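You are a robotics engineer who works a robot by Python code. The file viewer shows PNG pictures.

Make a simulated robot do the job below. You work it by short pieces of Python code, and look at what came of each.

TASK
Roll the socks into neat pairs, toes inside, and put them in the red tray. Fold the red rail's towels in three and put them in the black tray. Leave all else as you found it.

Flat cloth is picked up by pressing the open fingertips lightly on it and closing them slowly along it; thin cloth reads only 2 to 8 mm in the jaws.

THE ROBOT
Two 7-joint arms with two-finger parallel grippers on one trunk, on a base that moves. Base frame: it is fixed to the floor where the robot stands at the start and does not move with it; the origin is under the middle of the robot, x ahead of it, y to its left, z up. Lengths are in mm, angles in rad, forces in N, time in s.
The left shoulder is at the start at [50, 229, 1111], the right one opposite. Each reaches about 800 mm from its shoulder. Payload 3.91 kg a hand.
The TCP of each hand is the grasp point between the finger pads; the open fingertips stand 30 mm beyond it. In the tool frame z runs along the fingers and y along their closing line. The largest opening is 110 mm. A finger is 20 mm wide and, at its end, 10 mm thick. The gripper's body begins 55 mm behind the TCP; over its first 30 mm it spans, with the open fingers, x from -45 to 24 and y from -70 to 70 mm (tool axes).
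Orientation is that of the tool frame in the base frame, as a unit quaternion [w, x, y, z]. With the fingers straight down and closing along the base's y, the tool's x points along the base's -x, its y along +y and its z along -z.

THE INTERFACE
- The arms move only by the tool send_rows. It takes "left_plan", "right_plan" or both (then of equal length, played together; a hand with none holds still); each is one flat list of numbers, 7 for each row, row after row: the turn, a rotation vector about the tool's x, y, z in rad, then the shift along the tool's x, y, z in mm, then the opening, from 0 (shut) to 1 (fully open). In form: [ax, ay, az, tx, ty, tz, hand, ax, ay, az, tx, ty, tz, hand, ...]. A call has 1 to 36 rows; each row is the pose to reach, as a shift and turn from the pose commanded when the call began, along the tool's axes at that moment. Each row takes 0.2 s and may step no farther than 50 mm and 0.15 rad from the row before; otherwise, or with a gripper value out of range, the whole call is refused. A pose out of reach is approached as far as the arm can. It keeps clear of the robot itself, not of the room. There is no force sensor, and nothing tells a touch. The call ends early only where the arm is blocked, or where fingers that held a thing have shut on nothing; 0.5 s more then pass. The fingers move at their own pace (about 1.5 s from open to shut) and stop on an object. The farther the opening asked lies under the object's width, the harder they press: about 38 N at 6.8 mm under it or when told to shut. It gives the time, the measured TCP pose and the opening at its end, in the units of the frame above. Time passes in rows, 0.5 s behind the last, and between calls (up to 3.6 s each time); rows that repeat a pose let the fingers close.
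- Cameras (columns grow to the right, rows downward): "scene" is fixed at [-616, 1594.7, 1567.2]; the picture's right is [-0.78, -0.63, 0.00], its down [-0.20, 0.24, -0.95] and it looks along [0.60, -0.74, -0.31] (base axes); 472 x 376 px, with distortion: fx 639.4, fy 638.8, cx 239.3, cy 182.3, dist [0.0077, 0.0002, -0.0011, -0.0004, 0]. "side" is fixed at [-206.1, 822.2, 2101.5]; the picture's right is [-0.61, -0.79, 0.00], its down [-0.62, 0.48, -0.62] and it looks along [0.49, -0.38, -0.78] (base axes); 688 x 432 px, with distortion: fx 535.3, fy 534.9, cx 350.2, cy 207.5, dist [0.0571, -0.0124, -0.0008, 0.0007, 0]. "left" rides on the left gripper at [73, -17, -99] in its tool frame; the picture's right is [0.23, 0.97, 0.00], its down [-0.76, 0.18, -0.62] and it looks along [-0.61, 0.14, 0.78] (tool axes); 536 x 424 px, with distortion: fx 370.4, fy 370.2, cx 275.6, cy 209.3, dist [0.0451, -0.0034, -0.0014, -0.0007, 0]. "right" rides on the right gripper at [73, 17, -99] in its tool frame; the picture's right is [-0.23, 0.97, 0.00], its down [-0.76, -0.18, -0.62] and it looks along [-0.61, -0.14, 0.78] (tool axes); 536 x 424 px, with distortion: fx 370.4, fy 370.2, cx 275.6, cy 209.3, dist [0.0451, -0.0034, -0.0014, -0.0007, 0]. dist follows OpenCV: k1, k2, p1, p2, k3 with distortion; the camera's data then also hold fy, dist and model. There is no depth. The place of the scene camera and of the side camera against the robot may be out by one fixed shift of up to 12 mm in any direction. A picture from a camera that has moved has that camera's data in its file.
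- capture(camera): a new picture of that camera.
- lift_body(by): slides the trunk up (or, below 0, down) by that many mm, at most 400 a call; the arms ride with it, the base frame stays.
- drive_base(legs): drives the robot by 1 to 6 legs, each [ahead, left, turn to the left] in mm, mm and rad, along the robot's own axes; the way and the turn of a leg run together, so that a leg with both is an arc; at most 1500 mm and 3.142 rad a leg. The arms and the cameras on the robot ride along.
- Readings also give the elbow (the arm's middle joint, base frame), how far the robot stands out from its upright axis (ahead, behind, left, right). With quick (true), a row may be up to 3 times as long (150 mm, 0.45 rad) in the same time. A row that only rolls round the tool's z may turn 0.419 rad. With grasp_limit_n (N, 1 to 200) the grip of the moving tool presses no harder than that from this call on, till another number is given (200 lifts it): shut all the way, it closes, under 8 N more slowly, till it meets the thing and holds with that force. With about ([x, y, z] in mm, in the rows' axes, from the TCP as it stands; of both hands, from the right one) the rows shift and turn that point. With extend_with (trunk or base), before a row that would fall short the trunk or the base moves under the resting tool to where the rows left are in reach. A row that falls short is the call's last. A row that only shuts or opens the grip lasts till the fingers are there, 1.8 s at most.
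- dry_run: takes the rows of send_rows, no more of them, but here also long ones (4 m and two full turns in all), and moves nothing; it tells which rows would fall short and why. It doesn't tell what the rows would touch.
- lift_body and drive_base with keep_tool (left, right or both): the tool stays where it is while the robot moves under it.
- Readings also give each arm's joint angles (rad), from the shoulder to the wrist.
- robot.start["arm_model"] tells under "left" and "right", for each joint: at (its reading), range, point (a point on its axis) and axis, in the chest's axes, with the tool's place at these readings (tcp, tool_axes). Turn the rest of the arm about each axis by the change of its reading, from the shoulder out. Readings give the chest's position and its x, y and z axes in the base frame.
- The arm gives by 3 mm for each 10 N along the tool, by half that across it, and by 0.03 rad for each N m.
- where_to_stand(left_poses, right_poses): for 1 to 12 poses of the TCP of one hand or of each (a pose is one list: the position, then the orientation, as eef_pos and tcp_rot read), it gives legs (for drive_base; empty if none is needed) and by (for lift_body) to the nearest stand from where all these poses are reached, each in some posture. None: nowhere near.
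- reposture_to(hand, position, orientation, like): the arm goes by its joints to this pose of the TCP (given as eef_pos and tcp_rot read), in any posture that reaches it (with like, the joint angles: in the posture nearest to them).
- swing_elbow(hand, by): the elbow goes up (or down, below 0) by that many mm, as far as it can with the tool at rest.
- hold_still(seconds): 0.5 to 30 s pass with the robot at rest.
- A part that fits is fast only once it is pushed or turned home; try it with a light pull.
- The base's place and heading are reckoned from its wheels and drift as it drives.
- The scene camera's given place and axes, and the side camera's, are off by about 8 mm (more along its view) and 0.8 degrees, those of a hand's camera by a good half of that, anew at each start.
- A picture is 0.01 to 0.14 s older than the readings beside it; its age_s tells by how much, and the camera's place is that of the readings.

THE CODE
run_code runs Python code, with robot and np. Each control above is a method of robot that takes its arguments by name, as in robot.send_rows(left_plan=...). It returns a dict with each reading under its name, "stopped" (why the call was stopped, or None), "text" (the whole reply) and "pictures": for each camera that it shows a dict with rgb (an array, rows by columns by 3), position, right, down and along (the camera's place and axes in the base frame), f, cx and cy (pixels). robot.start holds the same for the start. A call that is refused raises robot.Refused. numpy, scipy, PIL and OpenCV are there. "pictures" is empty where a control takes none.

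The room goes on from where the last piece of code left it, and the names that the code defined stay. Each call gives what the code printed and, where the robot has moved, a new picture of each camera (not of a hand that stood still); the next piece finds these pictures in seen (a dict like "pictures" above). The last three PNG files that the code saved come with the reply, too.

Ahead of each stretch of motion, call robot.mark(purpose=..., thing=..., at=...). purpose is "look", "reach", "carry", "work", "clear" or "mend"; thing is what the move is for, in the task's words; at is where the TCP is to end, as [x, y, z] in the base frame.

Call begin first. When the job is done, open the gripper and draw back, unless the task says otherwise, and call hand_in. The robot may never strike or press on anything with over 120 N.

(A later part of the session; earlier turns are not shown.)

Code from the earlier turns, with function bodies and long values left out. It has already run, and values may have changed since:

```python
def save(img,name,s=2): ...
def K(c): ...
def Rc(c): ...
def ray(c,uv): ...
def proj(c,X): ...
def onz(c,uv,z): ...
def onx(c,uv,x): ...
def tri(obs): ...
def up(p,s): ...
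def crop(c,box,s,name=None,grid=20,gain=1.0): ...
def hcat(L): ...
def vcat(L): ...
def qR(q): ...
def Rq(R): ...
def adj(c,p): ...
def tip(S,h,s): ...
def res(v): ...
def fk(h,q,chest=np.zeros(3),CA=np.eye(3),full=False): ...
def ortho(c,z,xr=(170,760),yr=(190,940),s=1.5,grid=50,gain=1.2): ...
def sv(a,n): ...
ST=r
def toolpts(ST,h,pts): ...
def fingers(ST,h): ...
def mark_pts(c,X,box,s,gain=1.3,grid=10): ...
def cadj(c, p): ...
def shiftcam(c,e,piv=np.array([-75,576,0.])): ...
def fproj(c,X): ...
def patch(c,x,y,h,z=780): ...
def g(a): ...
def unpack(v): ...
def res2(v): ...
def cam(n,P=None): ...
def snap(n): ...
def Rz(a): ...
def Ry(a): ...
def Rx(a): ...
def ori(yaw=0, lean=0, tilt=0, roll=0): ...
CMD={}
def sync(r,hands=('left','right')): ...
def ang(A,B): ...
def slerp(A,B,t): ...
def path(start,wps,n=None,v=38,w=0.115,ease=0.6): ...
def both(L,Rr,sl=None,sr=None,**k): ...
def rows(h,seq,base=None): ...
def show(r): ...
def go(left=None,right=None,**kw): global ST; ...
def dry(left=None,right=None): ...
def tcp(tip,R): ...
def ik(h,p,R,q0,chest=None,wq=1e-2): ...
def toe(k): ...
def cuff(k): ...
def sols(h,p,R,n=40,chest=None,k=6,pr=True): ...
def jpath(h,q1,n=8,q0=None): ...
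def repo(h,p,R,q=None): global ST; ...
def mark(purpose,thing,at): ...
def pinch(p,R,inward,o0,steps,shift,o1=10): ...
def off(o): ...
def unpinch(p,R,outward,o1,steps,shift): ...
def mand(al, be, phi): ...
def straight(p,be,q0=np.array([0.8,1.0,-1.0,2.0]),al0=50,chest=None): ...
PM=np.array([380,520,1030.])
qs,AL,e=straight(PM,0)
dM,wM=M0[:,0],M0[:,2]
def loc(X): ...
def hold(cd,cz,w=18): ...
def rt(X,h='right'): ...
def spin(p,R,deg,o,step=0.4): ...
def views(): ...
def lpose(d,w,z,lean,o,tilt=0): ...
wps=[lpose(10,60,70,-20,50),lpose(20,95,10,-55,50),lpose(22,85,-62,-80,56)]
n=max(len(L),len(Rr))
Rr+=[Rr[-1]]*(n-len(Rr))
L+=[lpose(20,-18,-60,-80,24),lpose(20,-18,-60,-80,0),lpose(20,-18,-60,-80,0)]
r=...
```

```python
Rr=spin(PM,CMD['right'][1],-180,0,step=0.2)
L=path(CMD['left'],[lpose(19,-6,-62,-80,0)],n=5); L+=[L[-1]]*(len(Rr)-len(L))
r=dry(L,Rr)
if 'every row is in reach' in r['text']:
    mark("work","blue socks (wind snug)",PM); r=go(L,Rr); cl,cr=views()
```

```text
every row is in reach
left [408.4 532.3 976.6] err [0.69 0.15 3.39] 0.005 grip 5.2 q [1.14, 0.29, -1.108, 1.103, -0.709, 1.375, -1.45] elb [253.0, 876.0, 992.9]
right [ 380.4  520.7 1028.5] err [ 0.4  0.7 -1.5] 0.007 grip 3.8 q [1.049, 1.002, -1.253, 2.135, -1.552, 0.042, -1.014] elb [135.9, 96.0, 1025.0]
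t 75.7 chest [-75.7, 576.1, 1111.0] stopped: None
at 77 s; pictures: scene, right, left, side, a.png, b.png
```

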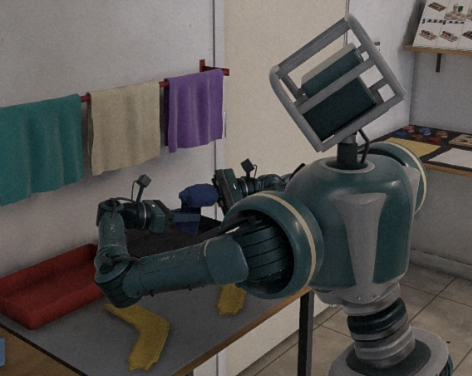

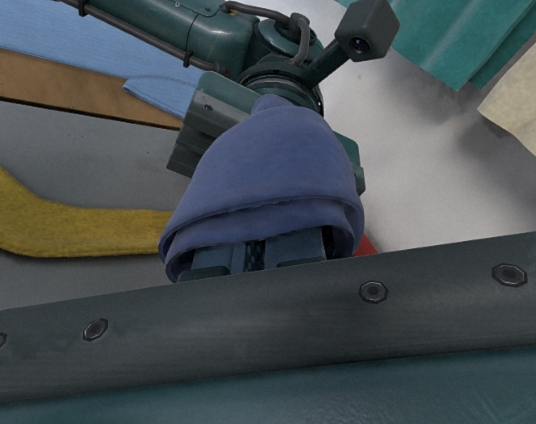

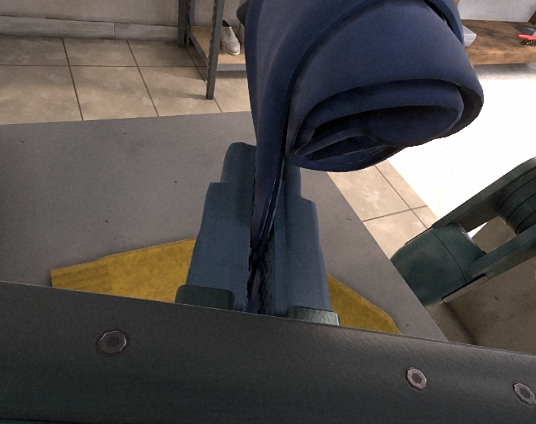

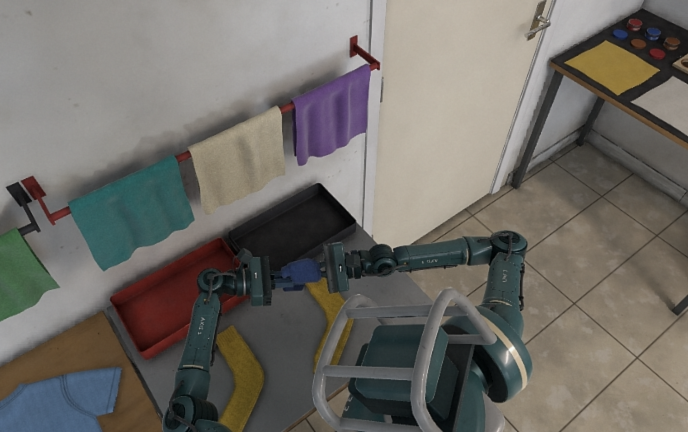

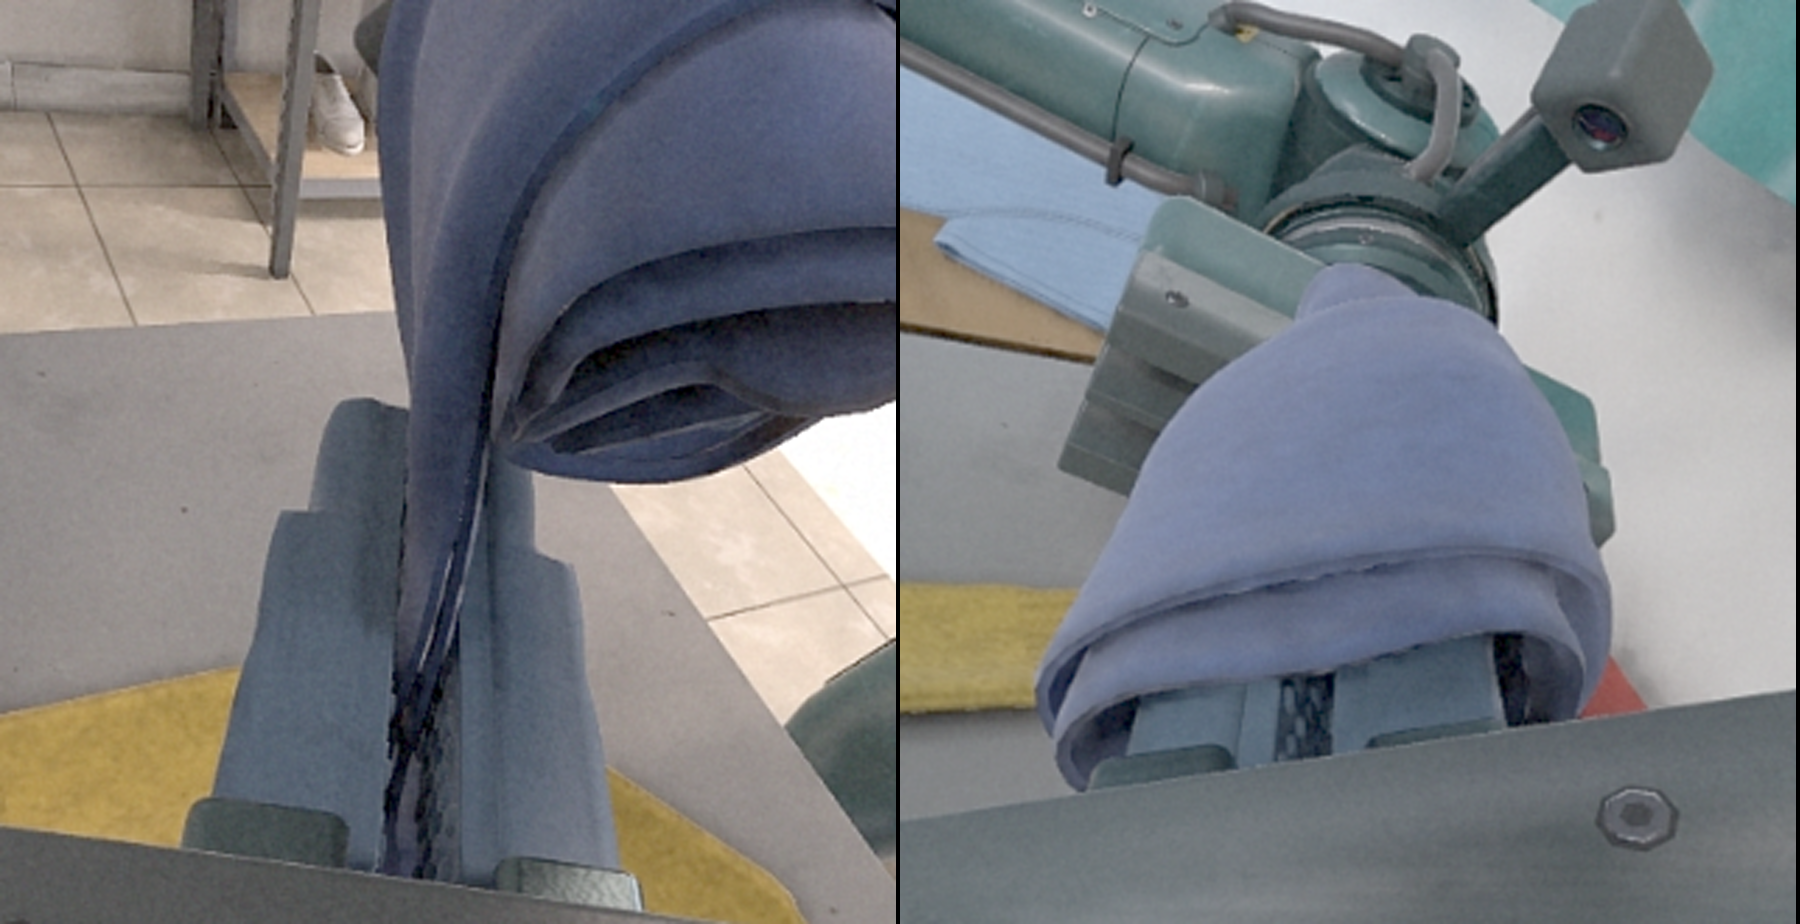

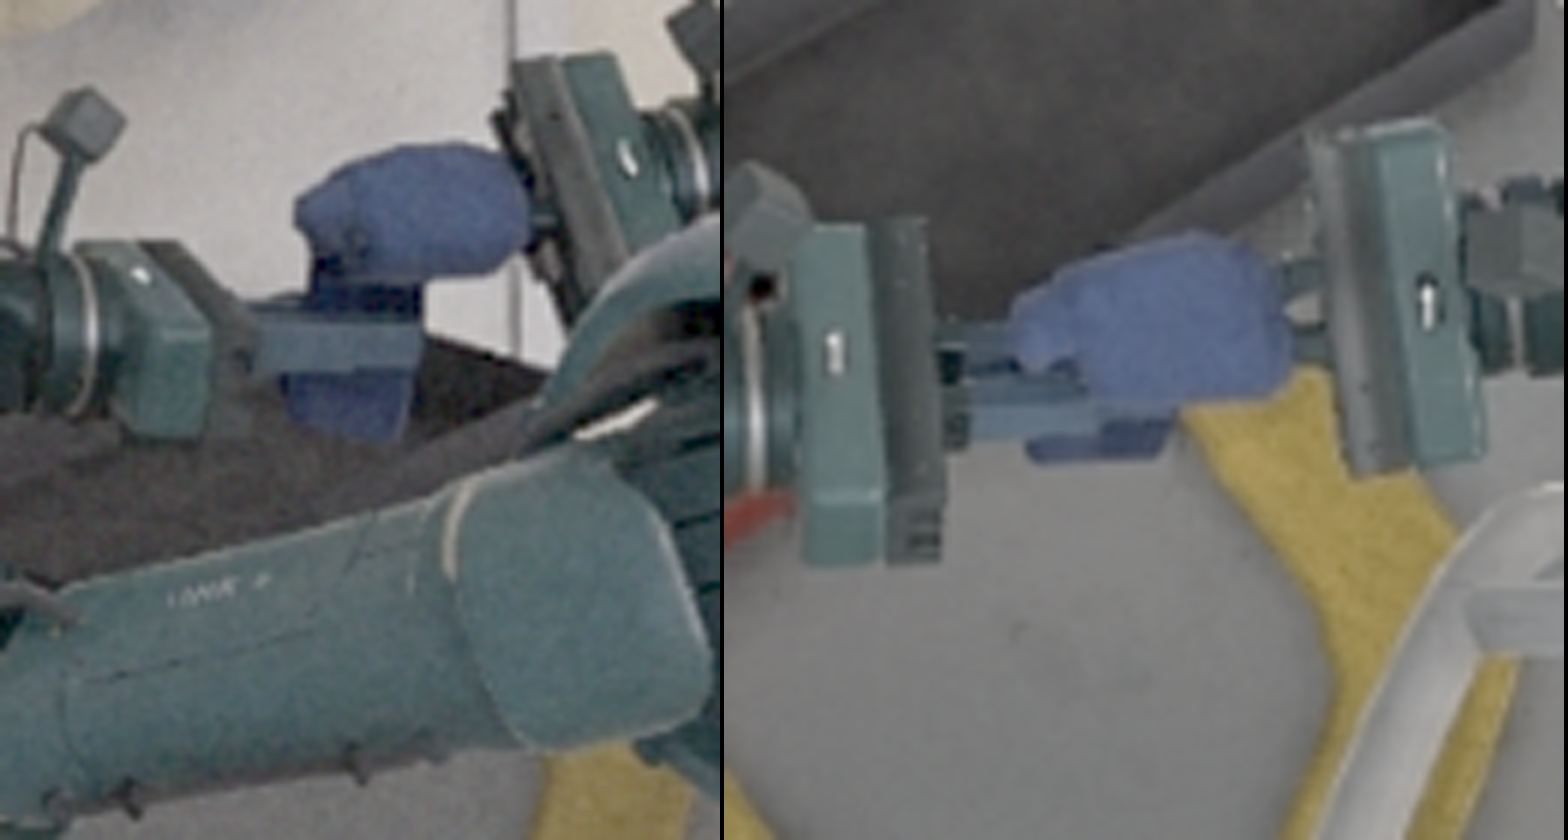

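```python
r=go([CMD['left']],grasp_limit_n=1.0)
Rr=spin(PM,CMD['right'][1],-170,0,step=0.2)
L=path(CMD['left'],[lpose(19,-4,-52,-80,0)],n=4); L+=[L[-1]]*(len(Rr)-len(L))
r=dry(L,Rr)
if 'every row is in reach' in r['text']:
    mark("work","blue socks (wind up to the cuffs)",PM); r=go(L,Rr); cl,cr=views()
```

```text
left [408.1 532.5 976.6] err [0.39 0.35 3.39] 0.010 grip 5.2 q [1.136, 0.291, -1.105, 1.105, -0.707, 1.375, -1.454] elb [251.7, 877.1, 992.0]
right [ 380.4  520.6 1028.9] err [ 0.4  0.6 -1.1] 0.009 grip 3.8 q [1.049, 1.002, -1.253, 2.135, -1.545, 0.042, -1.018] elb [135.9, 96.0, 1025.0]
t 80.9 chest [-75.7, 576.0, 1111.0] stopped: None
every row is in reach
left [408.6 534.1 983.2] err [-0.03  0.18 -0.01] 0.003 grip 0.0 q [1.148, 0.298, -1.101, 1.114, -0.707, 1.375, -1.435] elb [252.9, 878.9, 995.1]
right [ 379.9  520.2 1030. ] err [-0.1  0.2  0. ] 0.006 grip 3.8 q [1.107, 1.014, -1.323, 2.142, -2.88, 0.01, -2.639] elb [138.1, 93.9, 1035.3]
t 84.7 chest [-75.7, 576.0, 1111.0] stopped: stopped in row 15 (left hand): the held thing left the tool; the commanded pose is now the measured one
stopped in row 15 (left hand): the held thing left the tool; the commanded pose is now the measured one
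at 86 s; pictures: scene, right, left, side, a.png, b.png
```

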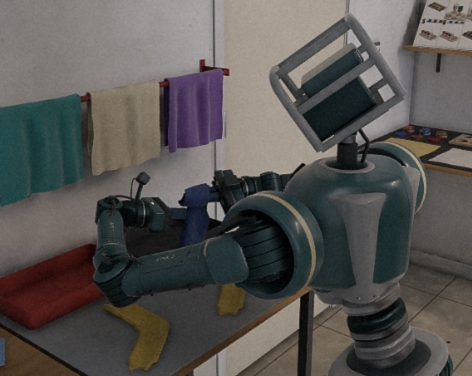

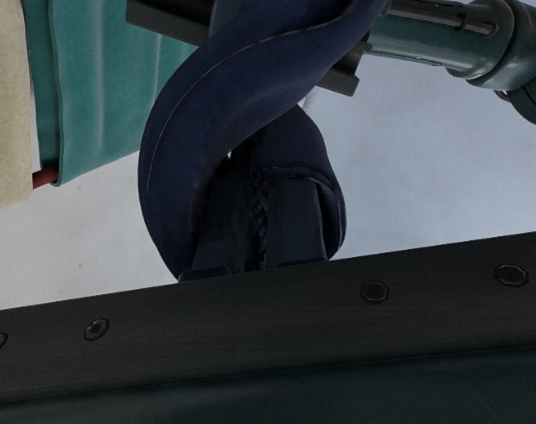

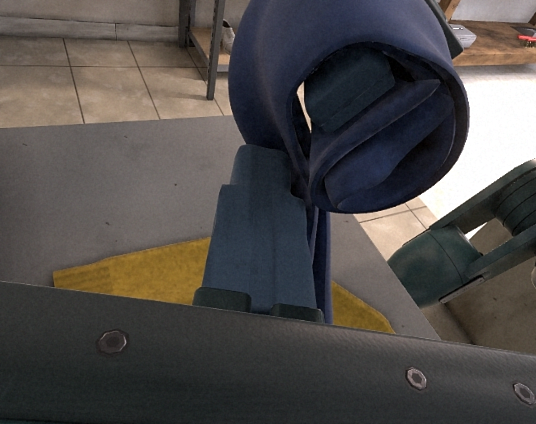

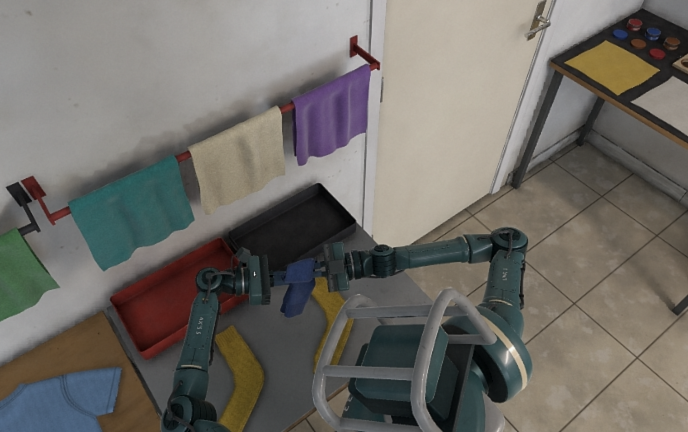

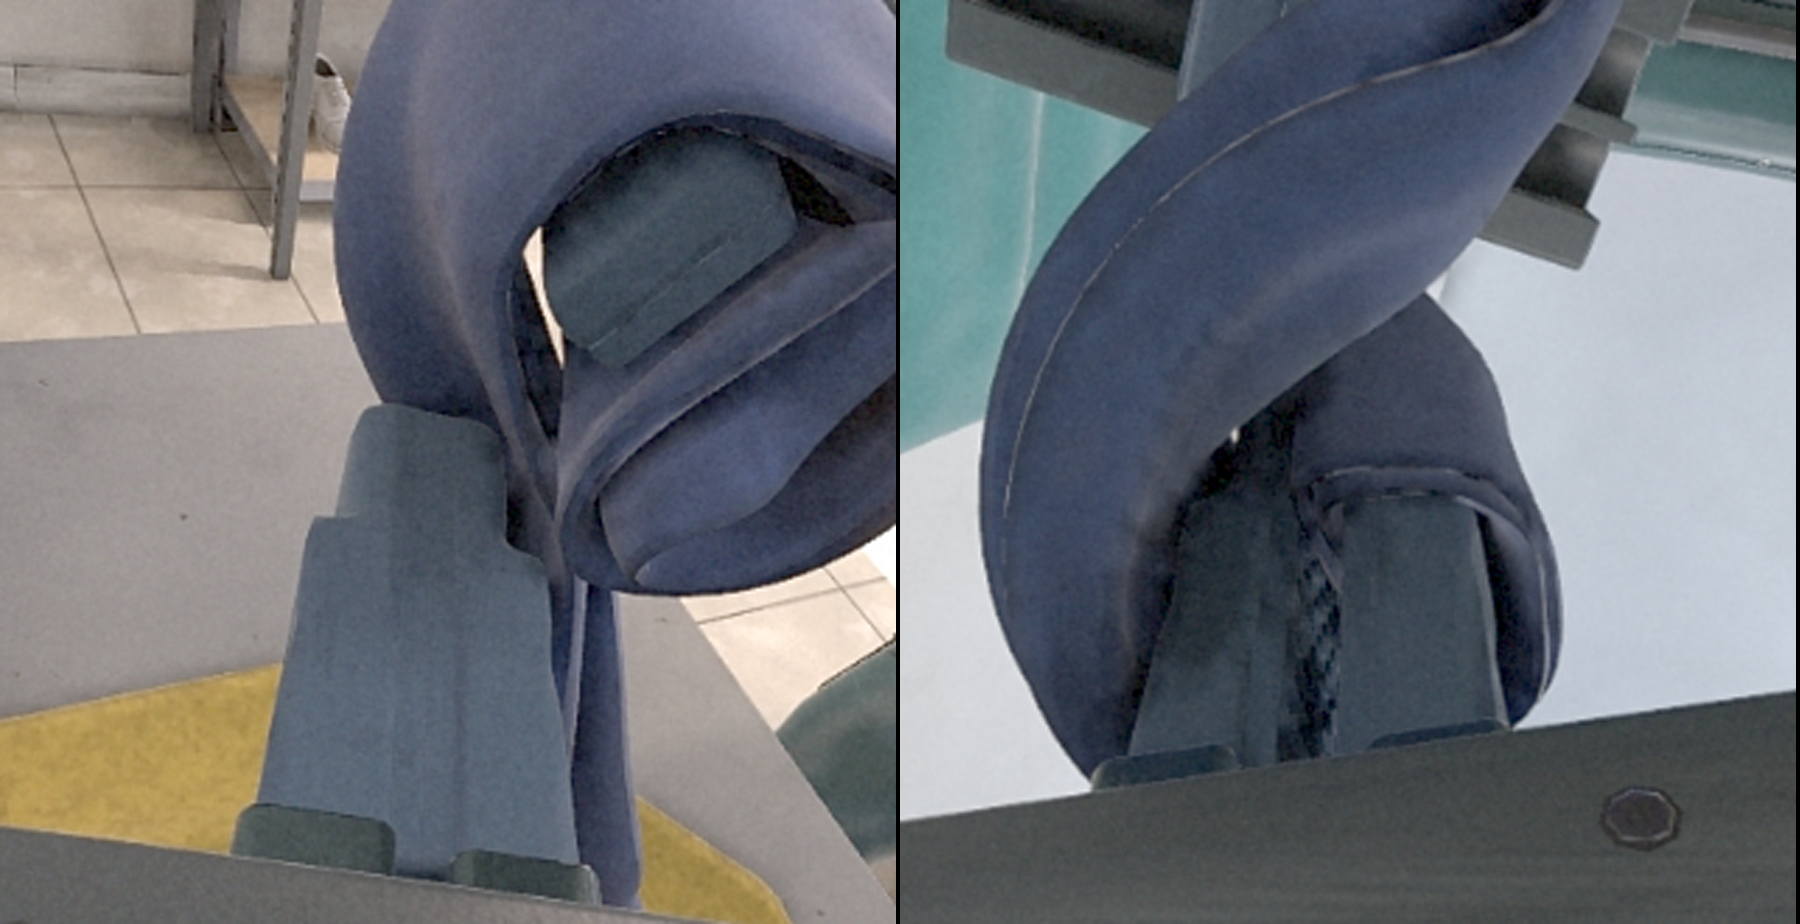

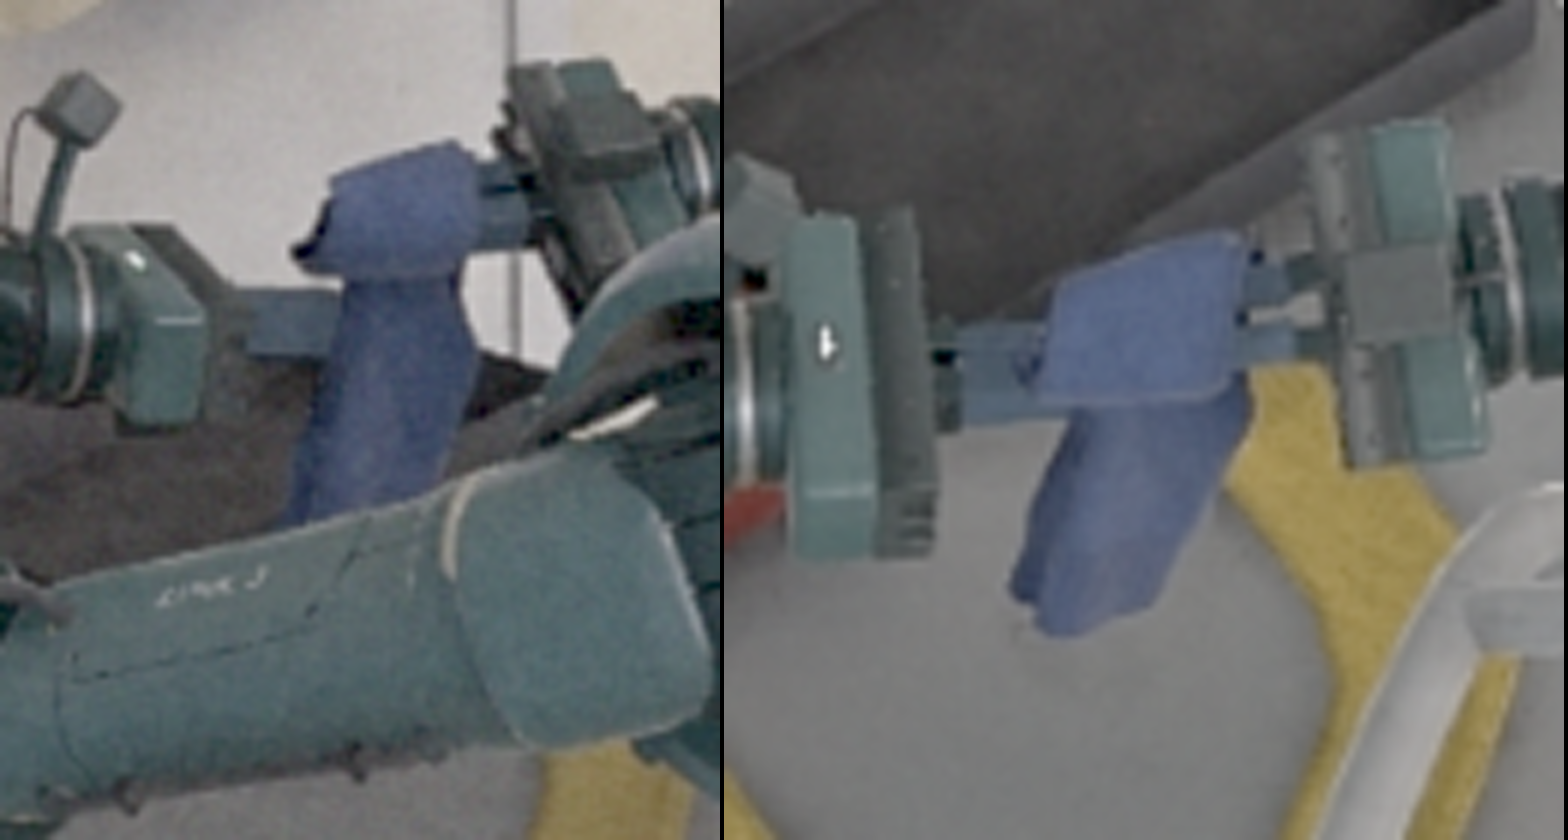

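```python
print(ang(CMD['right'][1],mand(AL,0,300)))
def orb(a,rad,w=-18,lean=-86,o=0): return lpose(rad*np.cos(np.radians(a)),w,-rad*np.sin(np.radians(a)),lean,o)
L=[lpose(19,-10,-52,-82,0),orb(75,54,-16,-84)]+[orb(a,52) for a in np.arange(88,276,13)]
Rr=spin(PM,mand(AL,0,300),80,0,step=0.25); Rr+=[Rr[-1]]*(len(L)-len(Rr))
r=dry(L,Rr)
if 'every row is in reach' in r['text']:
    mark("mend","blue socks (lead the legs round the roll)",L[-1][0]); r=go(L,Rr); cl,cr=views()
```

```text
0.005832382531905519
every row is in reach
left [ 385.1  530.9 1084.6] err [-0.39  0.31  0.51] 0.005 grip 0.0 q [1.213, 0.342, -1.005, 1.307, -0.634, 1.292, -1.227] elb [256.8, 892.9, 1017.1]
right [ 379.6  520.2 1029.8] err [-0.4  0.2 -0.2] 0.006 grip 3.8 q [1.124, 1.016, -1.344, 2.136, -2.176, -0.01, -1.946] elb [138.1, 94.1, 1036.9]
t 92.4 chest [-75.8, 576.1, 1111.0] stopped: None
at 93 s; pictures: scene, right, left, side, a.png, b.png
```

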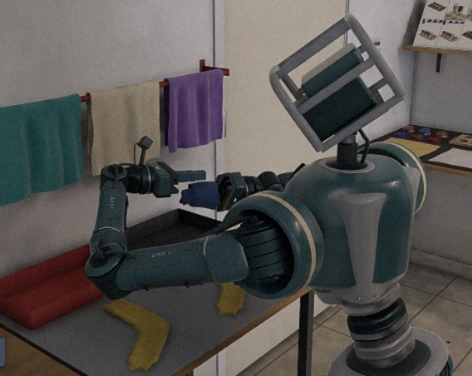

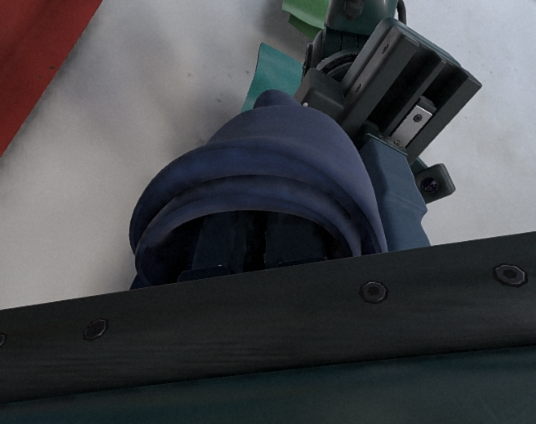

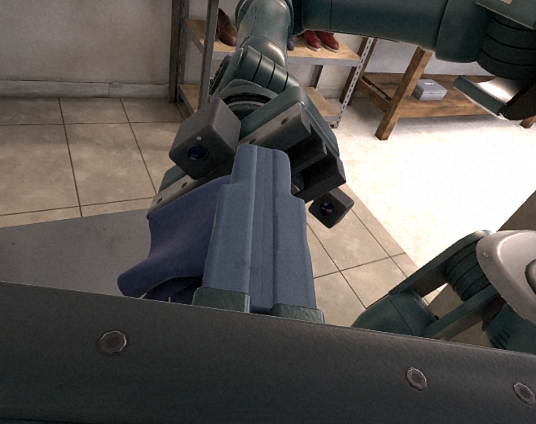

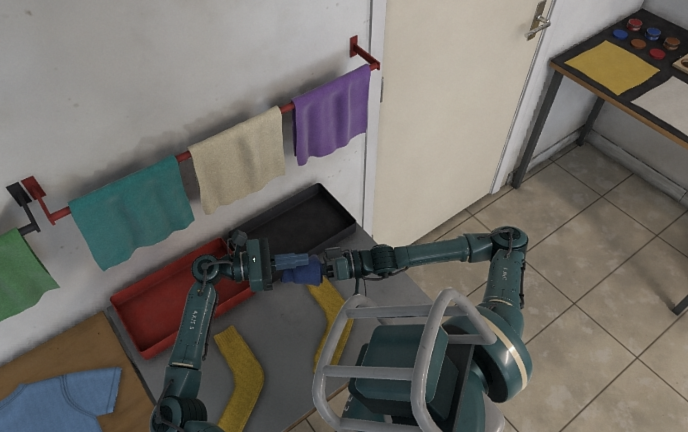

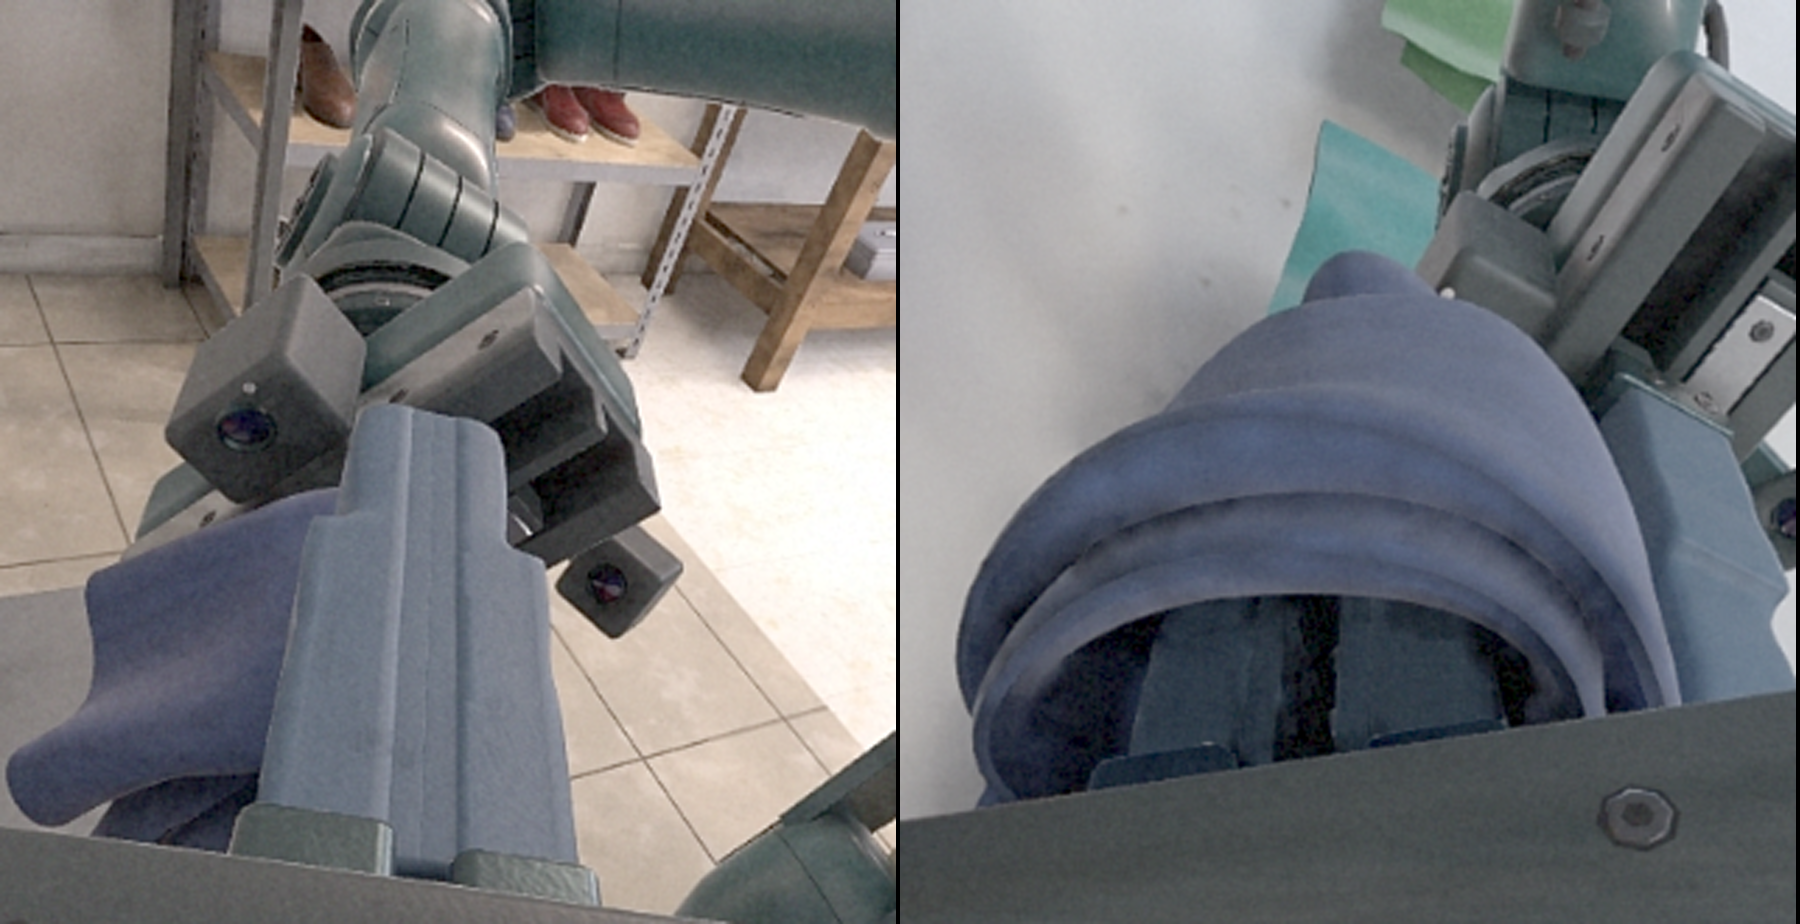

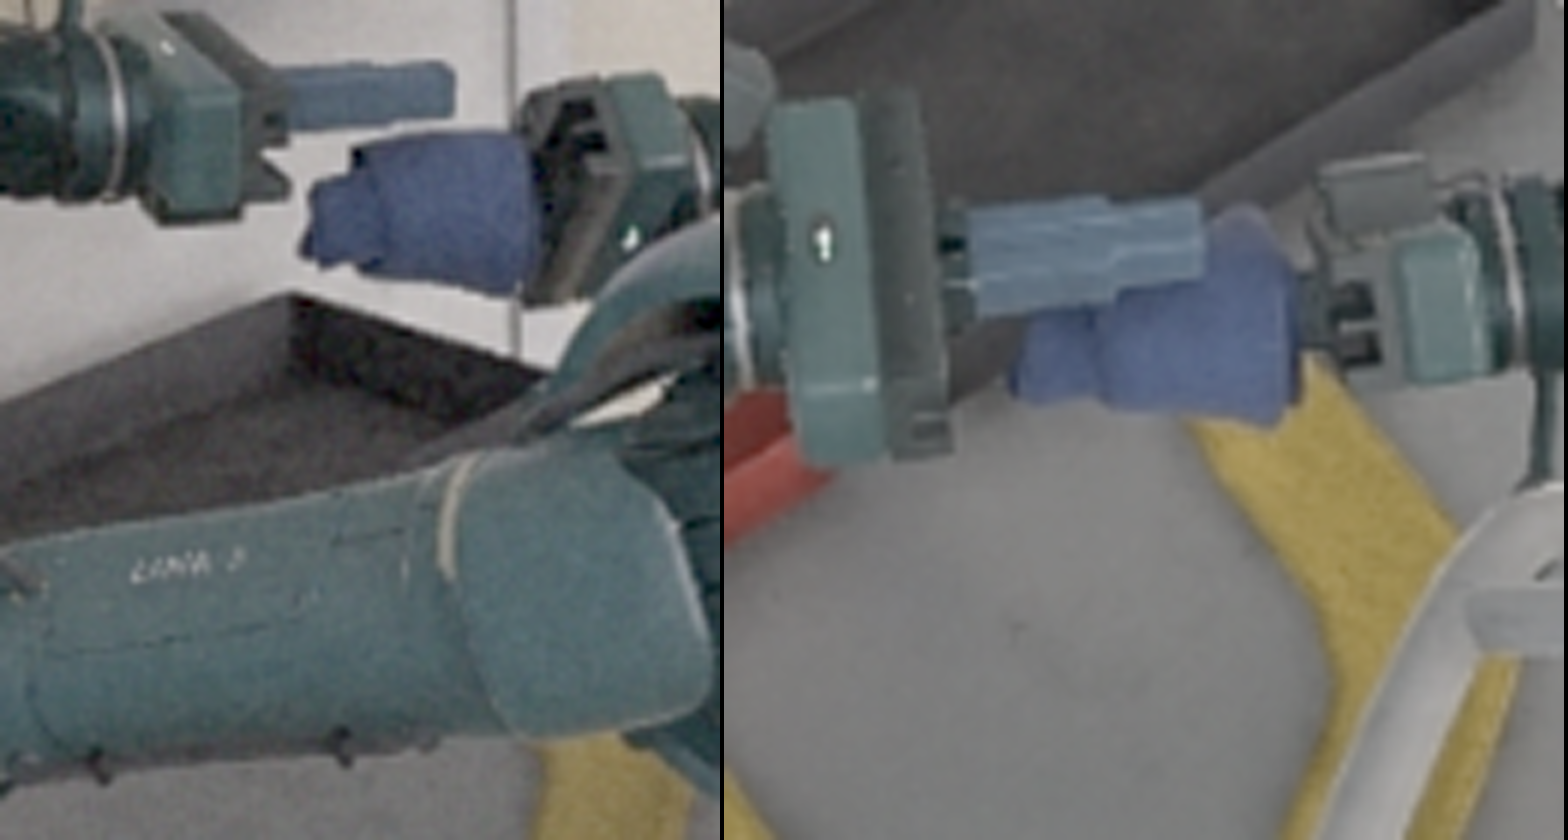

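```python
wps=[orb(300,56,0,-86),orb(335,62,35,-84,10),lpose(48,65,-25,-82,34),lpose(26,62,-48,-80,50)]
L=path(CMD['left'],wps,v=22)
Rr=spin(PM,CMD['right'][1],175,0,step=0.27); n=max(len(L),len(Rr)); L+=[L[-1]]*(n-len(L)); Rr+=[Rr[-1]]*(n-len(Rr))
PHI=220-175+360
r=dry(L,Rr)
if 'every row is in reach' in r['text']:
    mark("mend","blue socks (reach for the cuffs)",L[-1][0]); r=go(L,Rr); cl,cr=views()
```

```text
every row is in reach
left [444.9 589.9 987.4] err [-0.34  0.62  0.19] 0.006 grip 50.0 q [1.201, 0.312, -1.075, 0.913, -0.677, 1.562, -1.506] elb [258.0, 883.2, 1011.0]
right [ 380.1  520.  1030.1] err [0.1 0.  0.1] 0.002 grip 3.8 q [0.822, 0.941, -0.979, 2.138, -1.618, 0.183, 0.459] elb [125.1, 106.0, 985.0]
t 96.1 chest [-75.8, 576.3, 1110.1] stopped: None
at 97 s; pictures: scene, right, left, side, a.png, b.png
```

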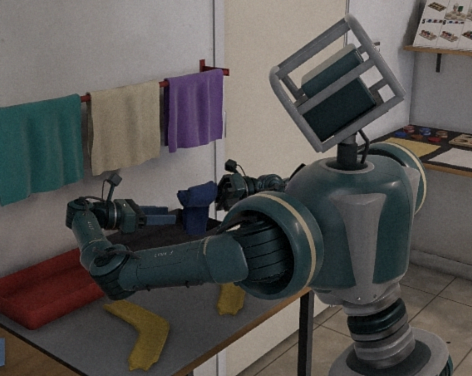

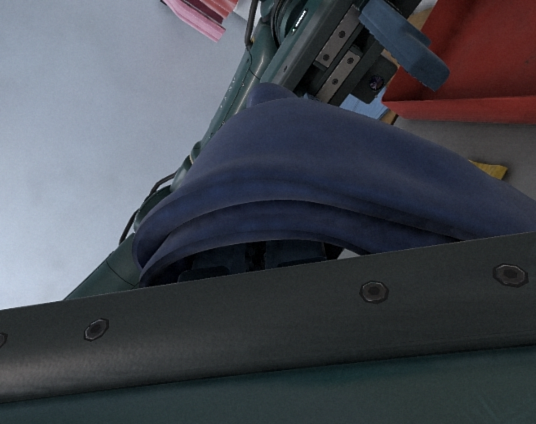

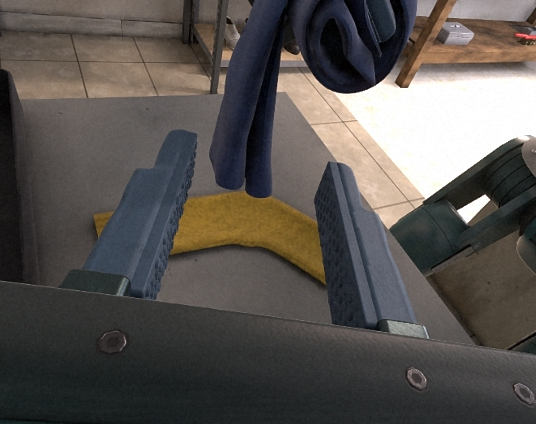

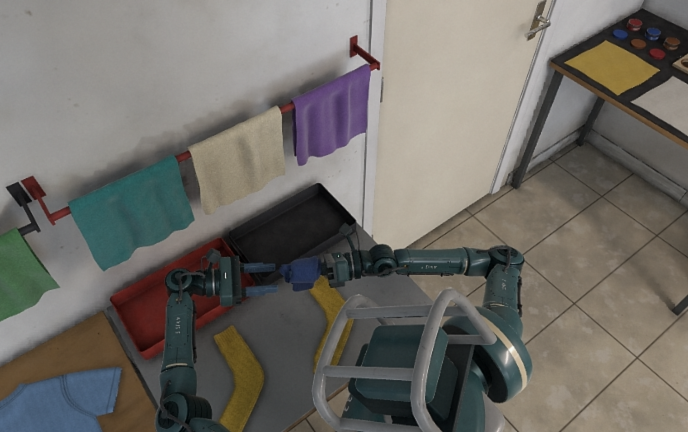

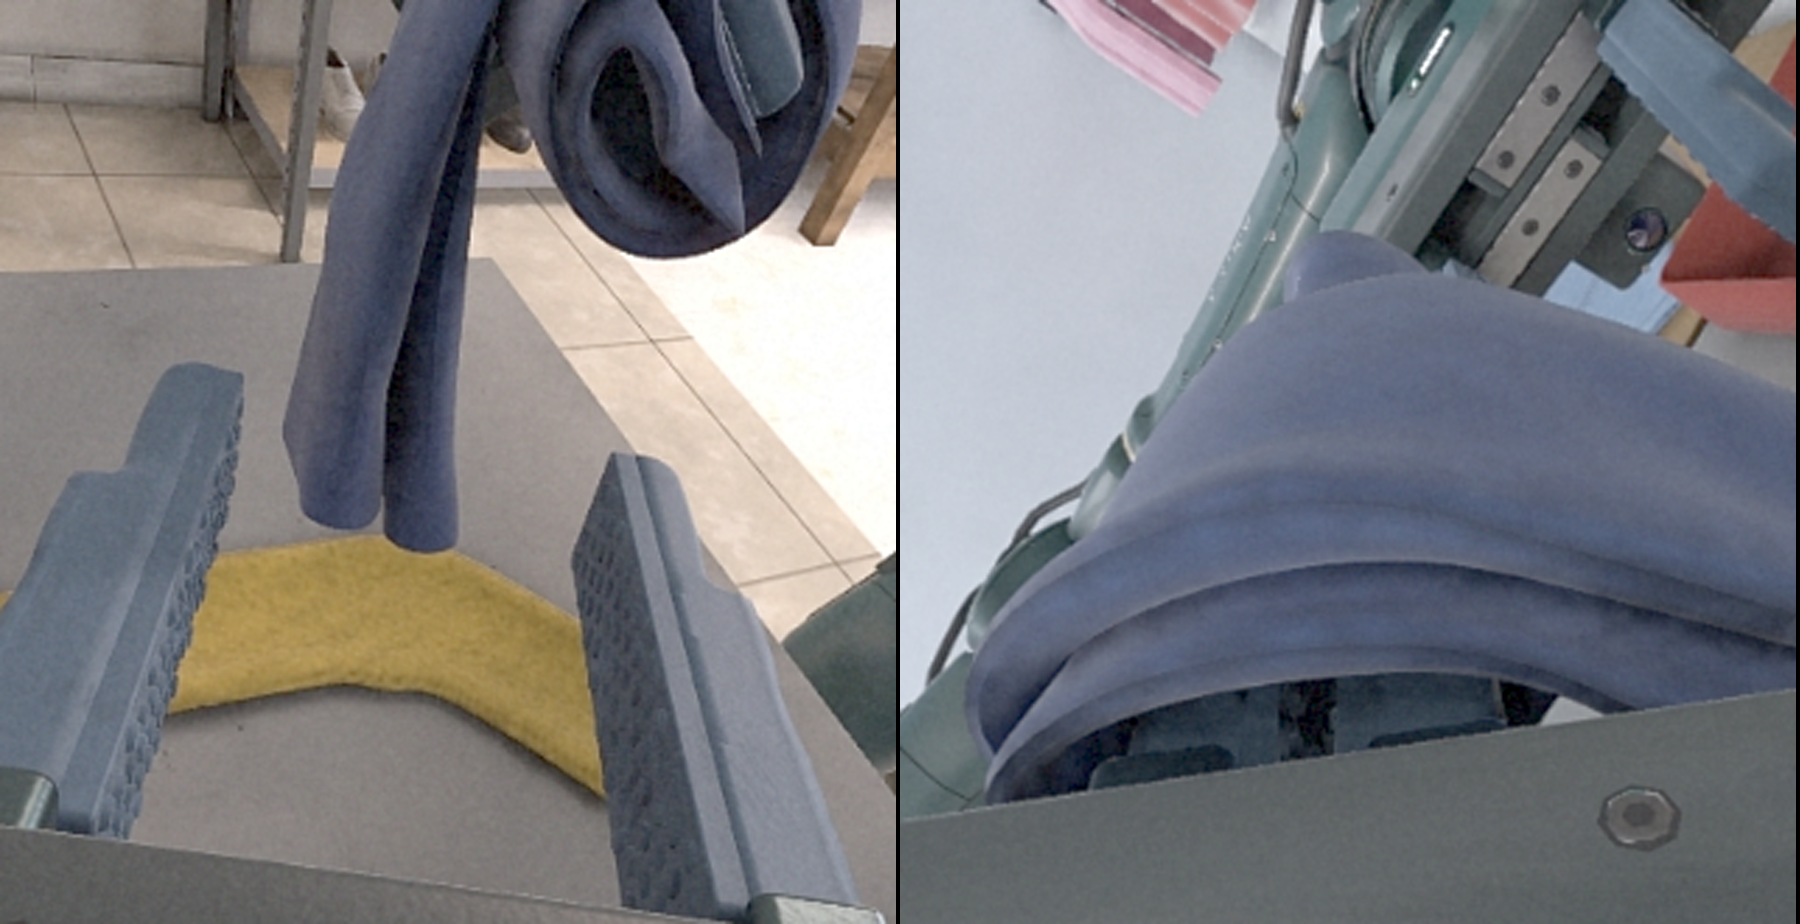

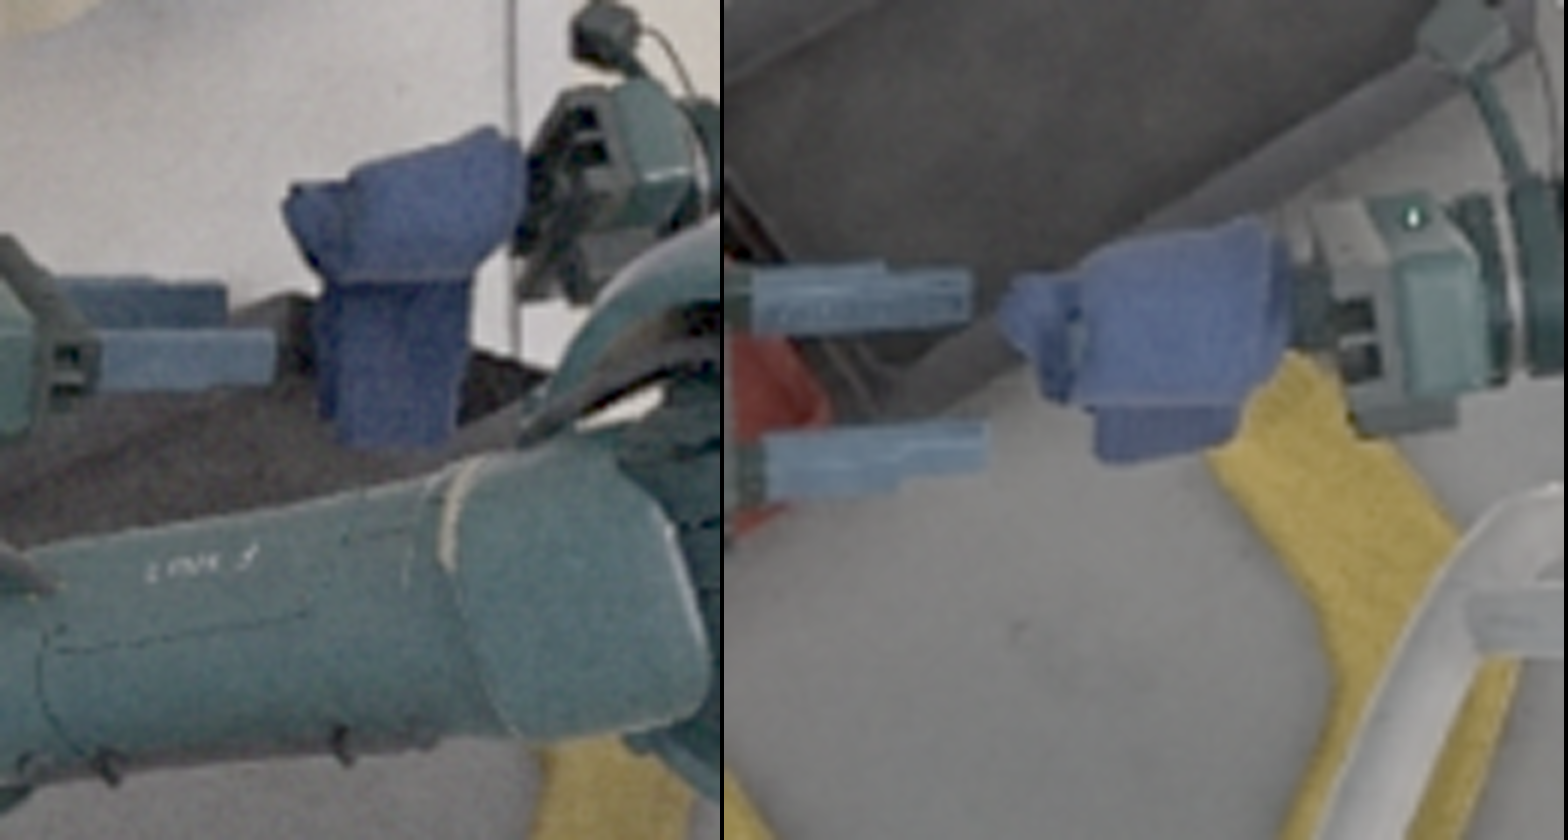

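```python
def ml(X): return (np.array(X)-PM)@np.c_[dM,wM,[0,0,1]]
csc,csd=cam('scene'),cam('side')
def zs(p): return (130+p[0]/6-.5,160+p[1]/6-.5)
def zd(p): return (240+(p[0]-724)/7-.5,225+p[1]/7-.5)
for n_,o in(('inner cuff far',[(cl,(260,197)),(csc,zs((345,446))),(csd,zd((1100,460)))]),('inner near',[(csc,zs((455,443))),(csd,zd((1235,440)))]),('outer cuff far',[(cl,(231,188)),(csc,zs((322,418)))]),('left finger tip',[(csc,zs((275,358))),(csd,zd((988,440)))])):
    X,e=tri(o); print(n_,ml(X),e)
print(ml(fingers(ST,'left')[4:].mean(0)))
for w_ in(15,25,35):
    for uv in((260,197),(231,188)):
        d_=ray(cl,uv); t=(w_-ml(cl['position'])[1])/(d_@wM); print(ml(cl['position']+t*d_),end=' ')
    print()
```

```text
inner cuff far [  15.93   26.1  -104.99] [array([1.5, 4.4]), array([ 0.4, -0.3]), array([ 0.2, -0.7])]
inner near [  18.93  -22.11 -113.7 ] [array([-0.2, -0. ]), array([0.2, 0.1])]
outer cuff far [ 34.47  29.45 -98.38] [array([-0.4,  3.7]), array([ 0.5, -0.6])]
left finger tip [ -1.45  62.38 -54.01] [array([-0.1, -0. ]), array([0.1, 0.1])]
[ -4.45  62.23 -47.7 ]
[  15.98   15.   -113.12] [  34.37   15.   -110.1 ] 
[  17.35   25.   -102.76] [ 34.58  25.   -99.94] 
[ 18.73  35.   -92.4 ] [ 34.79  35.   -89.77]
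at 97 s; pictures: none, as the robot has not moved
```

```python
L=path(CMD['left'],[lpose(25,20,-76,-82,46),lpose(25,-14,-80,-82,40)],v=28)
L+=[lpose(25,-14,-80,-82,20),lpose(25,-14,-80,-82,0),lpose(25,-14,-80,-82,0)]
r=dry(L)
if 'every row is in reach' in r['text']:
    mark("reach","blue socks' cuffs",L[-1][0]); r=go(L,grasp_limit_n=10)
    Rr=spin(PM,CMD['right'][1],-115,0,step=0.2)
    L=path(CMD['left'],[lpose(21,2,-54,-84,0)],n=len(Rr),ease=0)
    r=dry(L,Rr)
    if 'every row is in reach' in r['text'] and ST['left_grip_width']>2:
        mark("work","blue socks (wind snug)",PM); r=go(L,Rr); PHI+=115
    cl,cr=views()
```

```text
every row is in reach
left [409.1 522.6 953.8] err [-0.33  0.17 -0.38] 0.005 grip 4.2 q [1.094, 0.248, -1.096, 1.044, -0.717, 1.382, -1.506] elb [250.0, 864.2, 979.0]
right [ 380.1  520.  1029.7] err [ 0.1  0.  -0.3] 0.004 grip 3.8 q [0.82, 0.941, -0.981, 2.136, -1.618, 0.182, 0.454] elb [125.1, 106.0, 985.0]
t 101.1 chest [-75.7, 576.2, 1110.1] stopped: None
every row is in reach
left [413.  538.1 982.1] err [-0.3  -0.49  2.96] 0.004 grip 4.2 q [1.115, 0.281, -1.063, 1.068, -0.682, 1.408, -1.47] elb [250.9, 874.0, 987.0]
right [ 380.   520.8 1028.5] err [ 0.   0.8 -1.5] 0.008 grip 3.8 q [0.923, 0.974, -1.108, 2.135, -1.566, 0.112, -1.564] elb [130.1, 99.9, 1004.1]
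t 104.0 chest [-75.6, 576.0, 1111.0] stopped: None
at 105 s; pictures: scene, right, left, side, a.png, b.png
```

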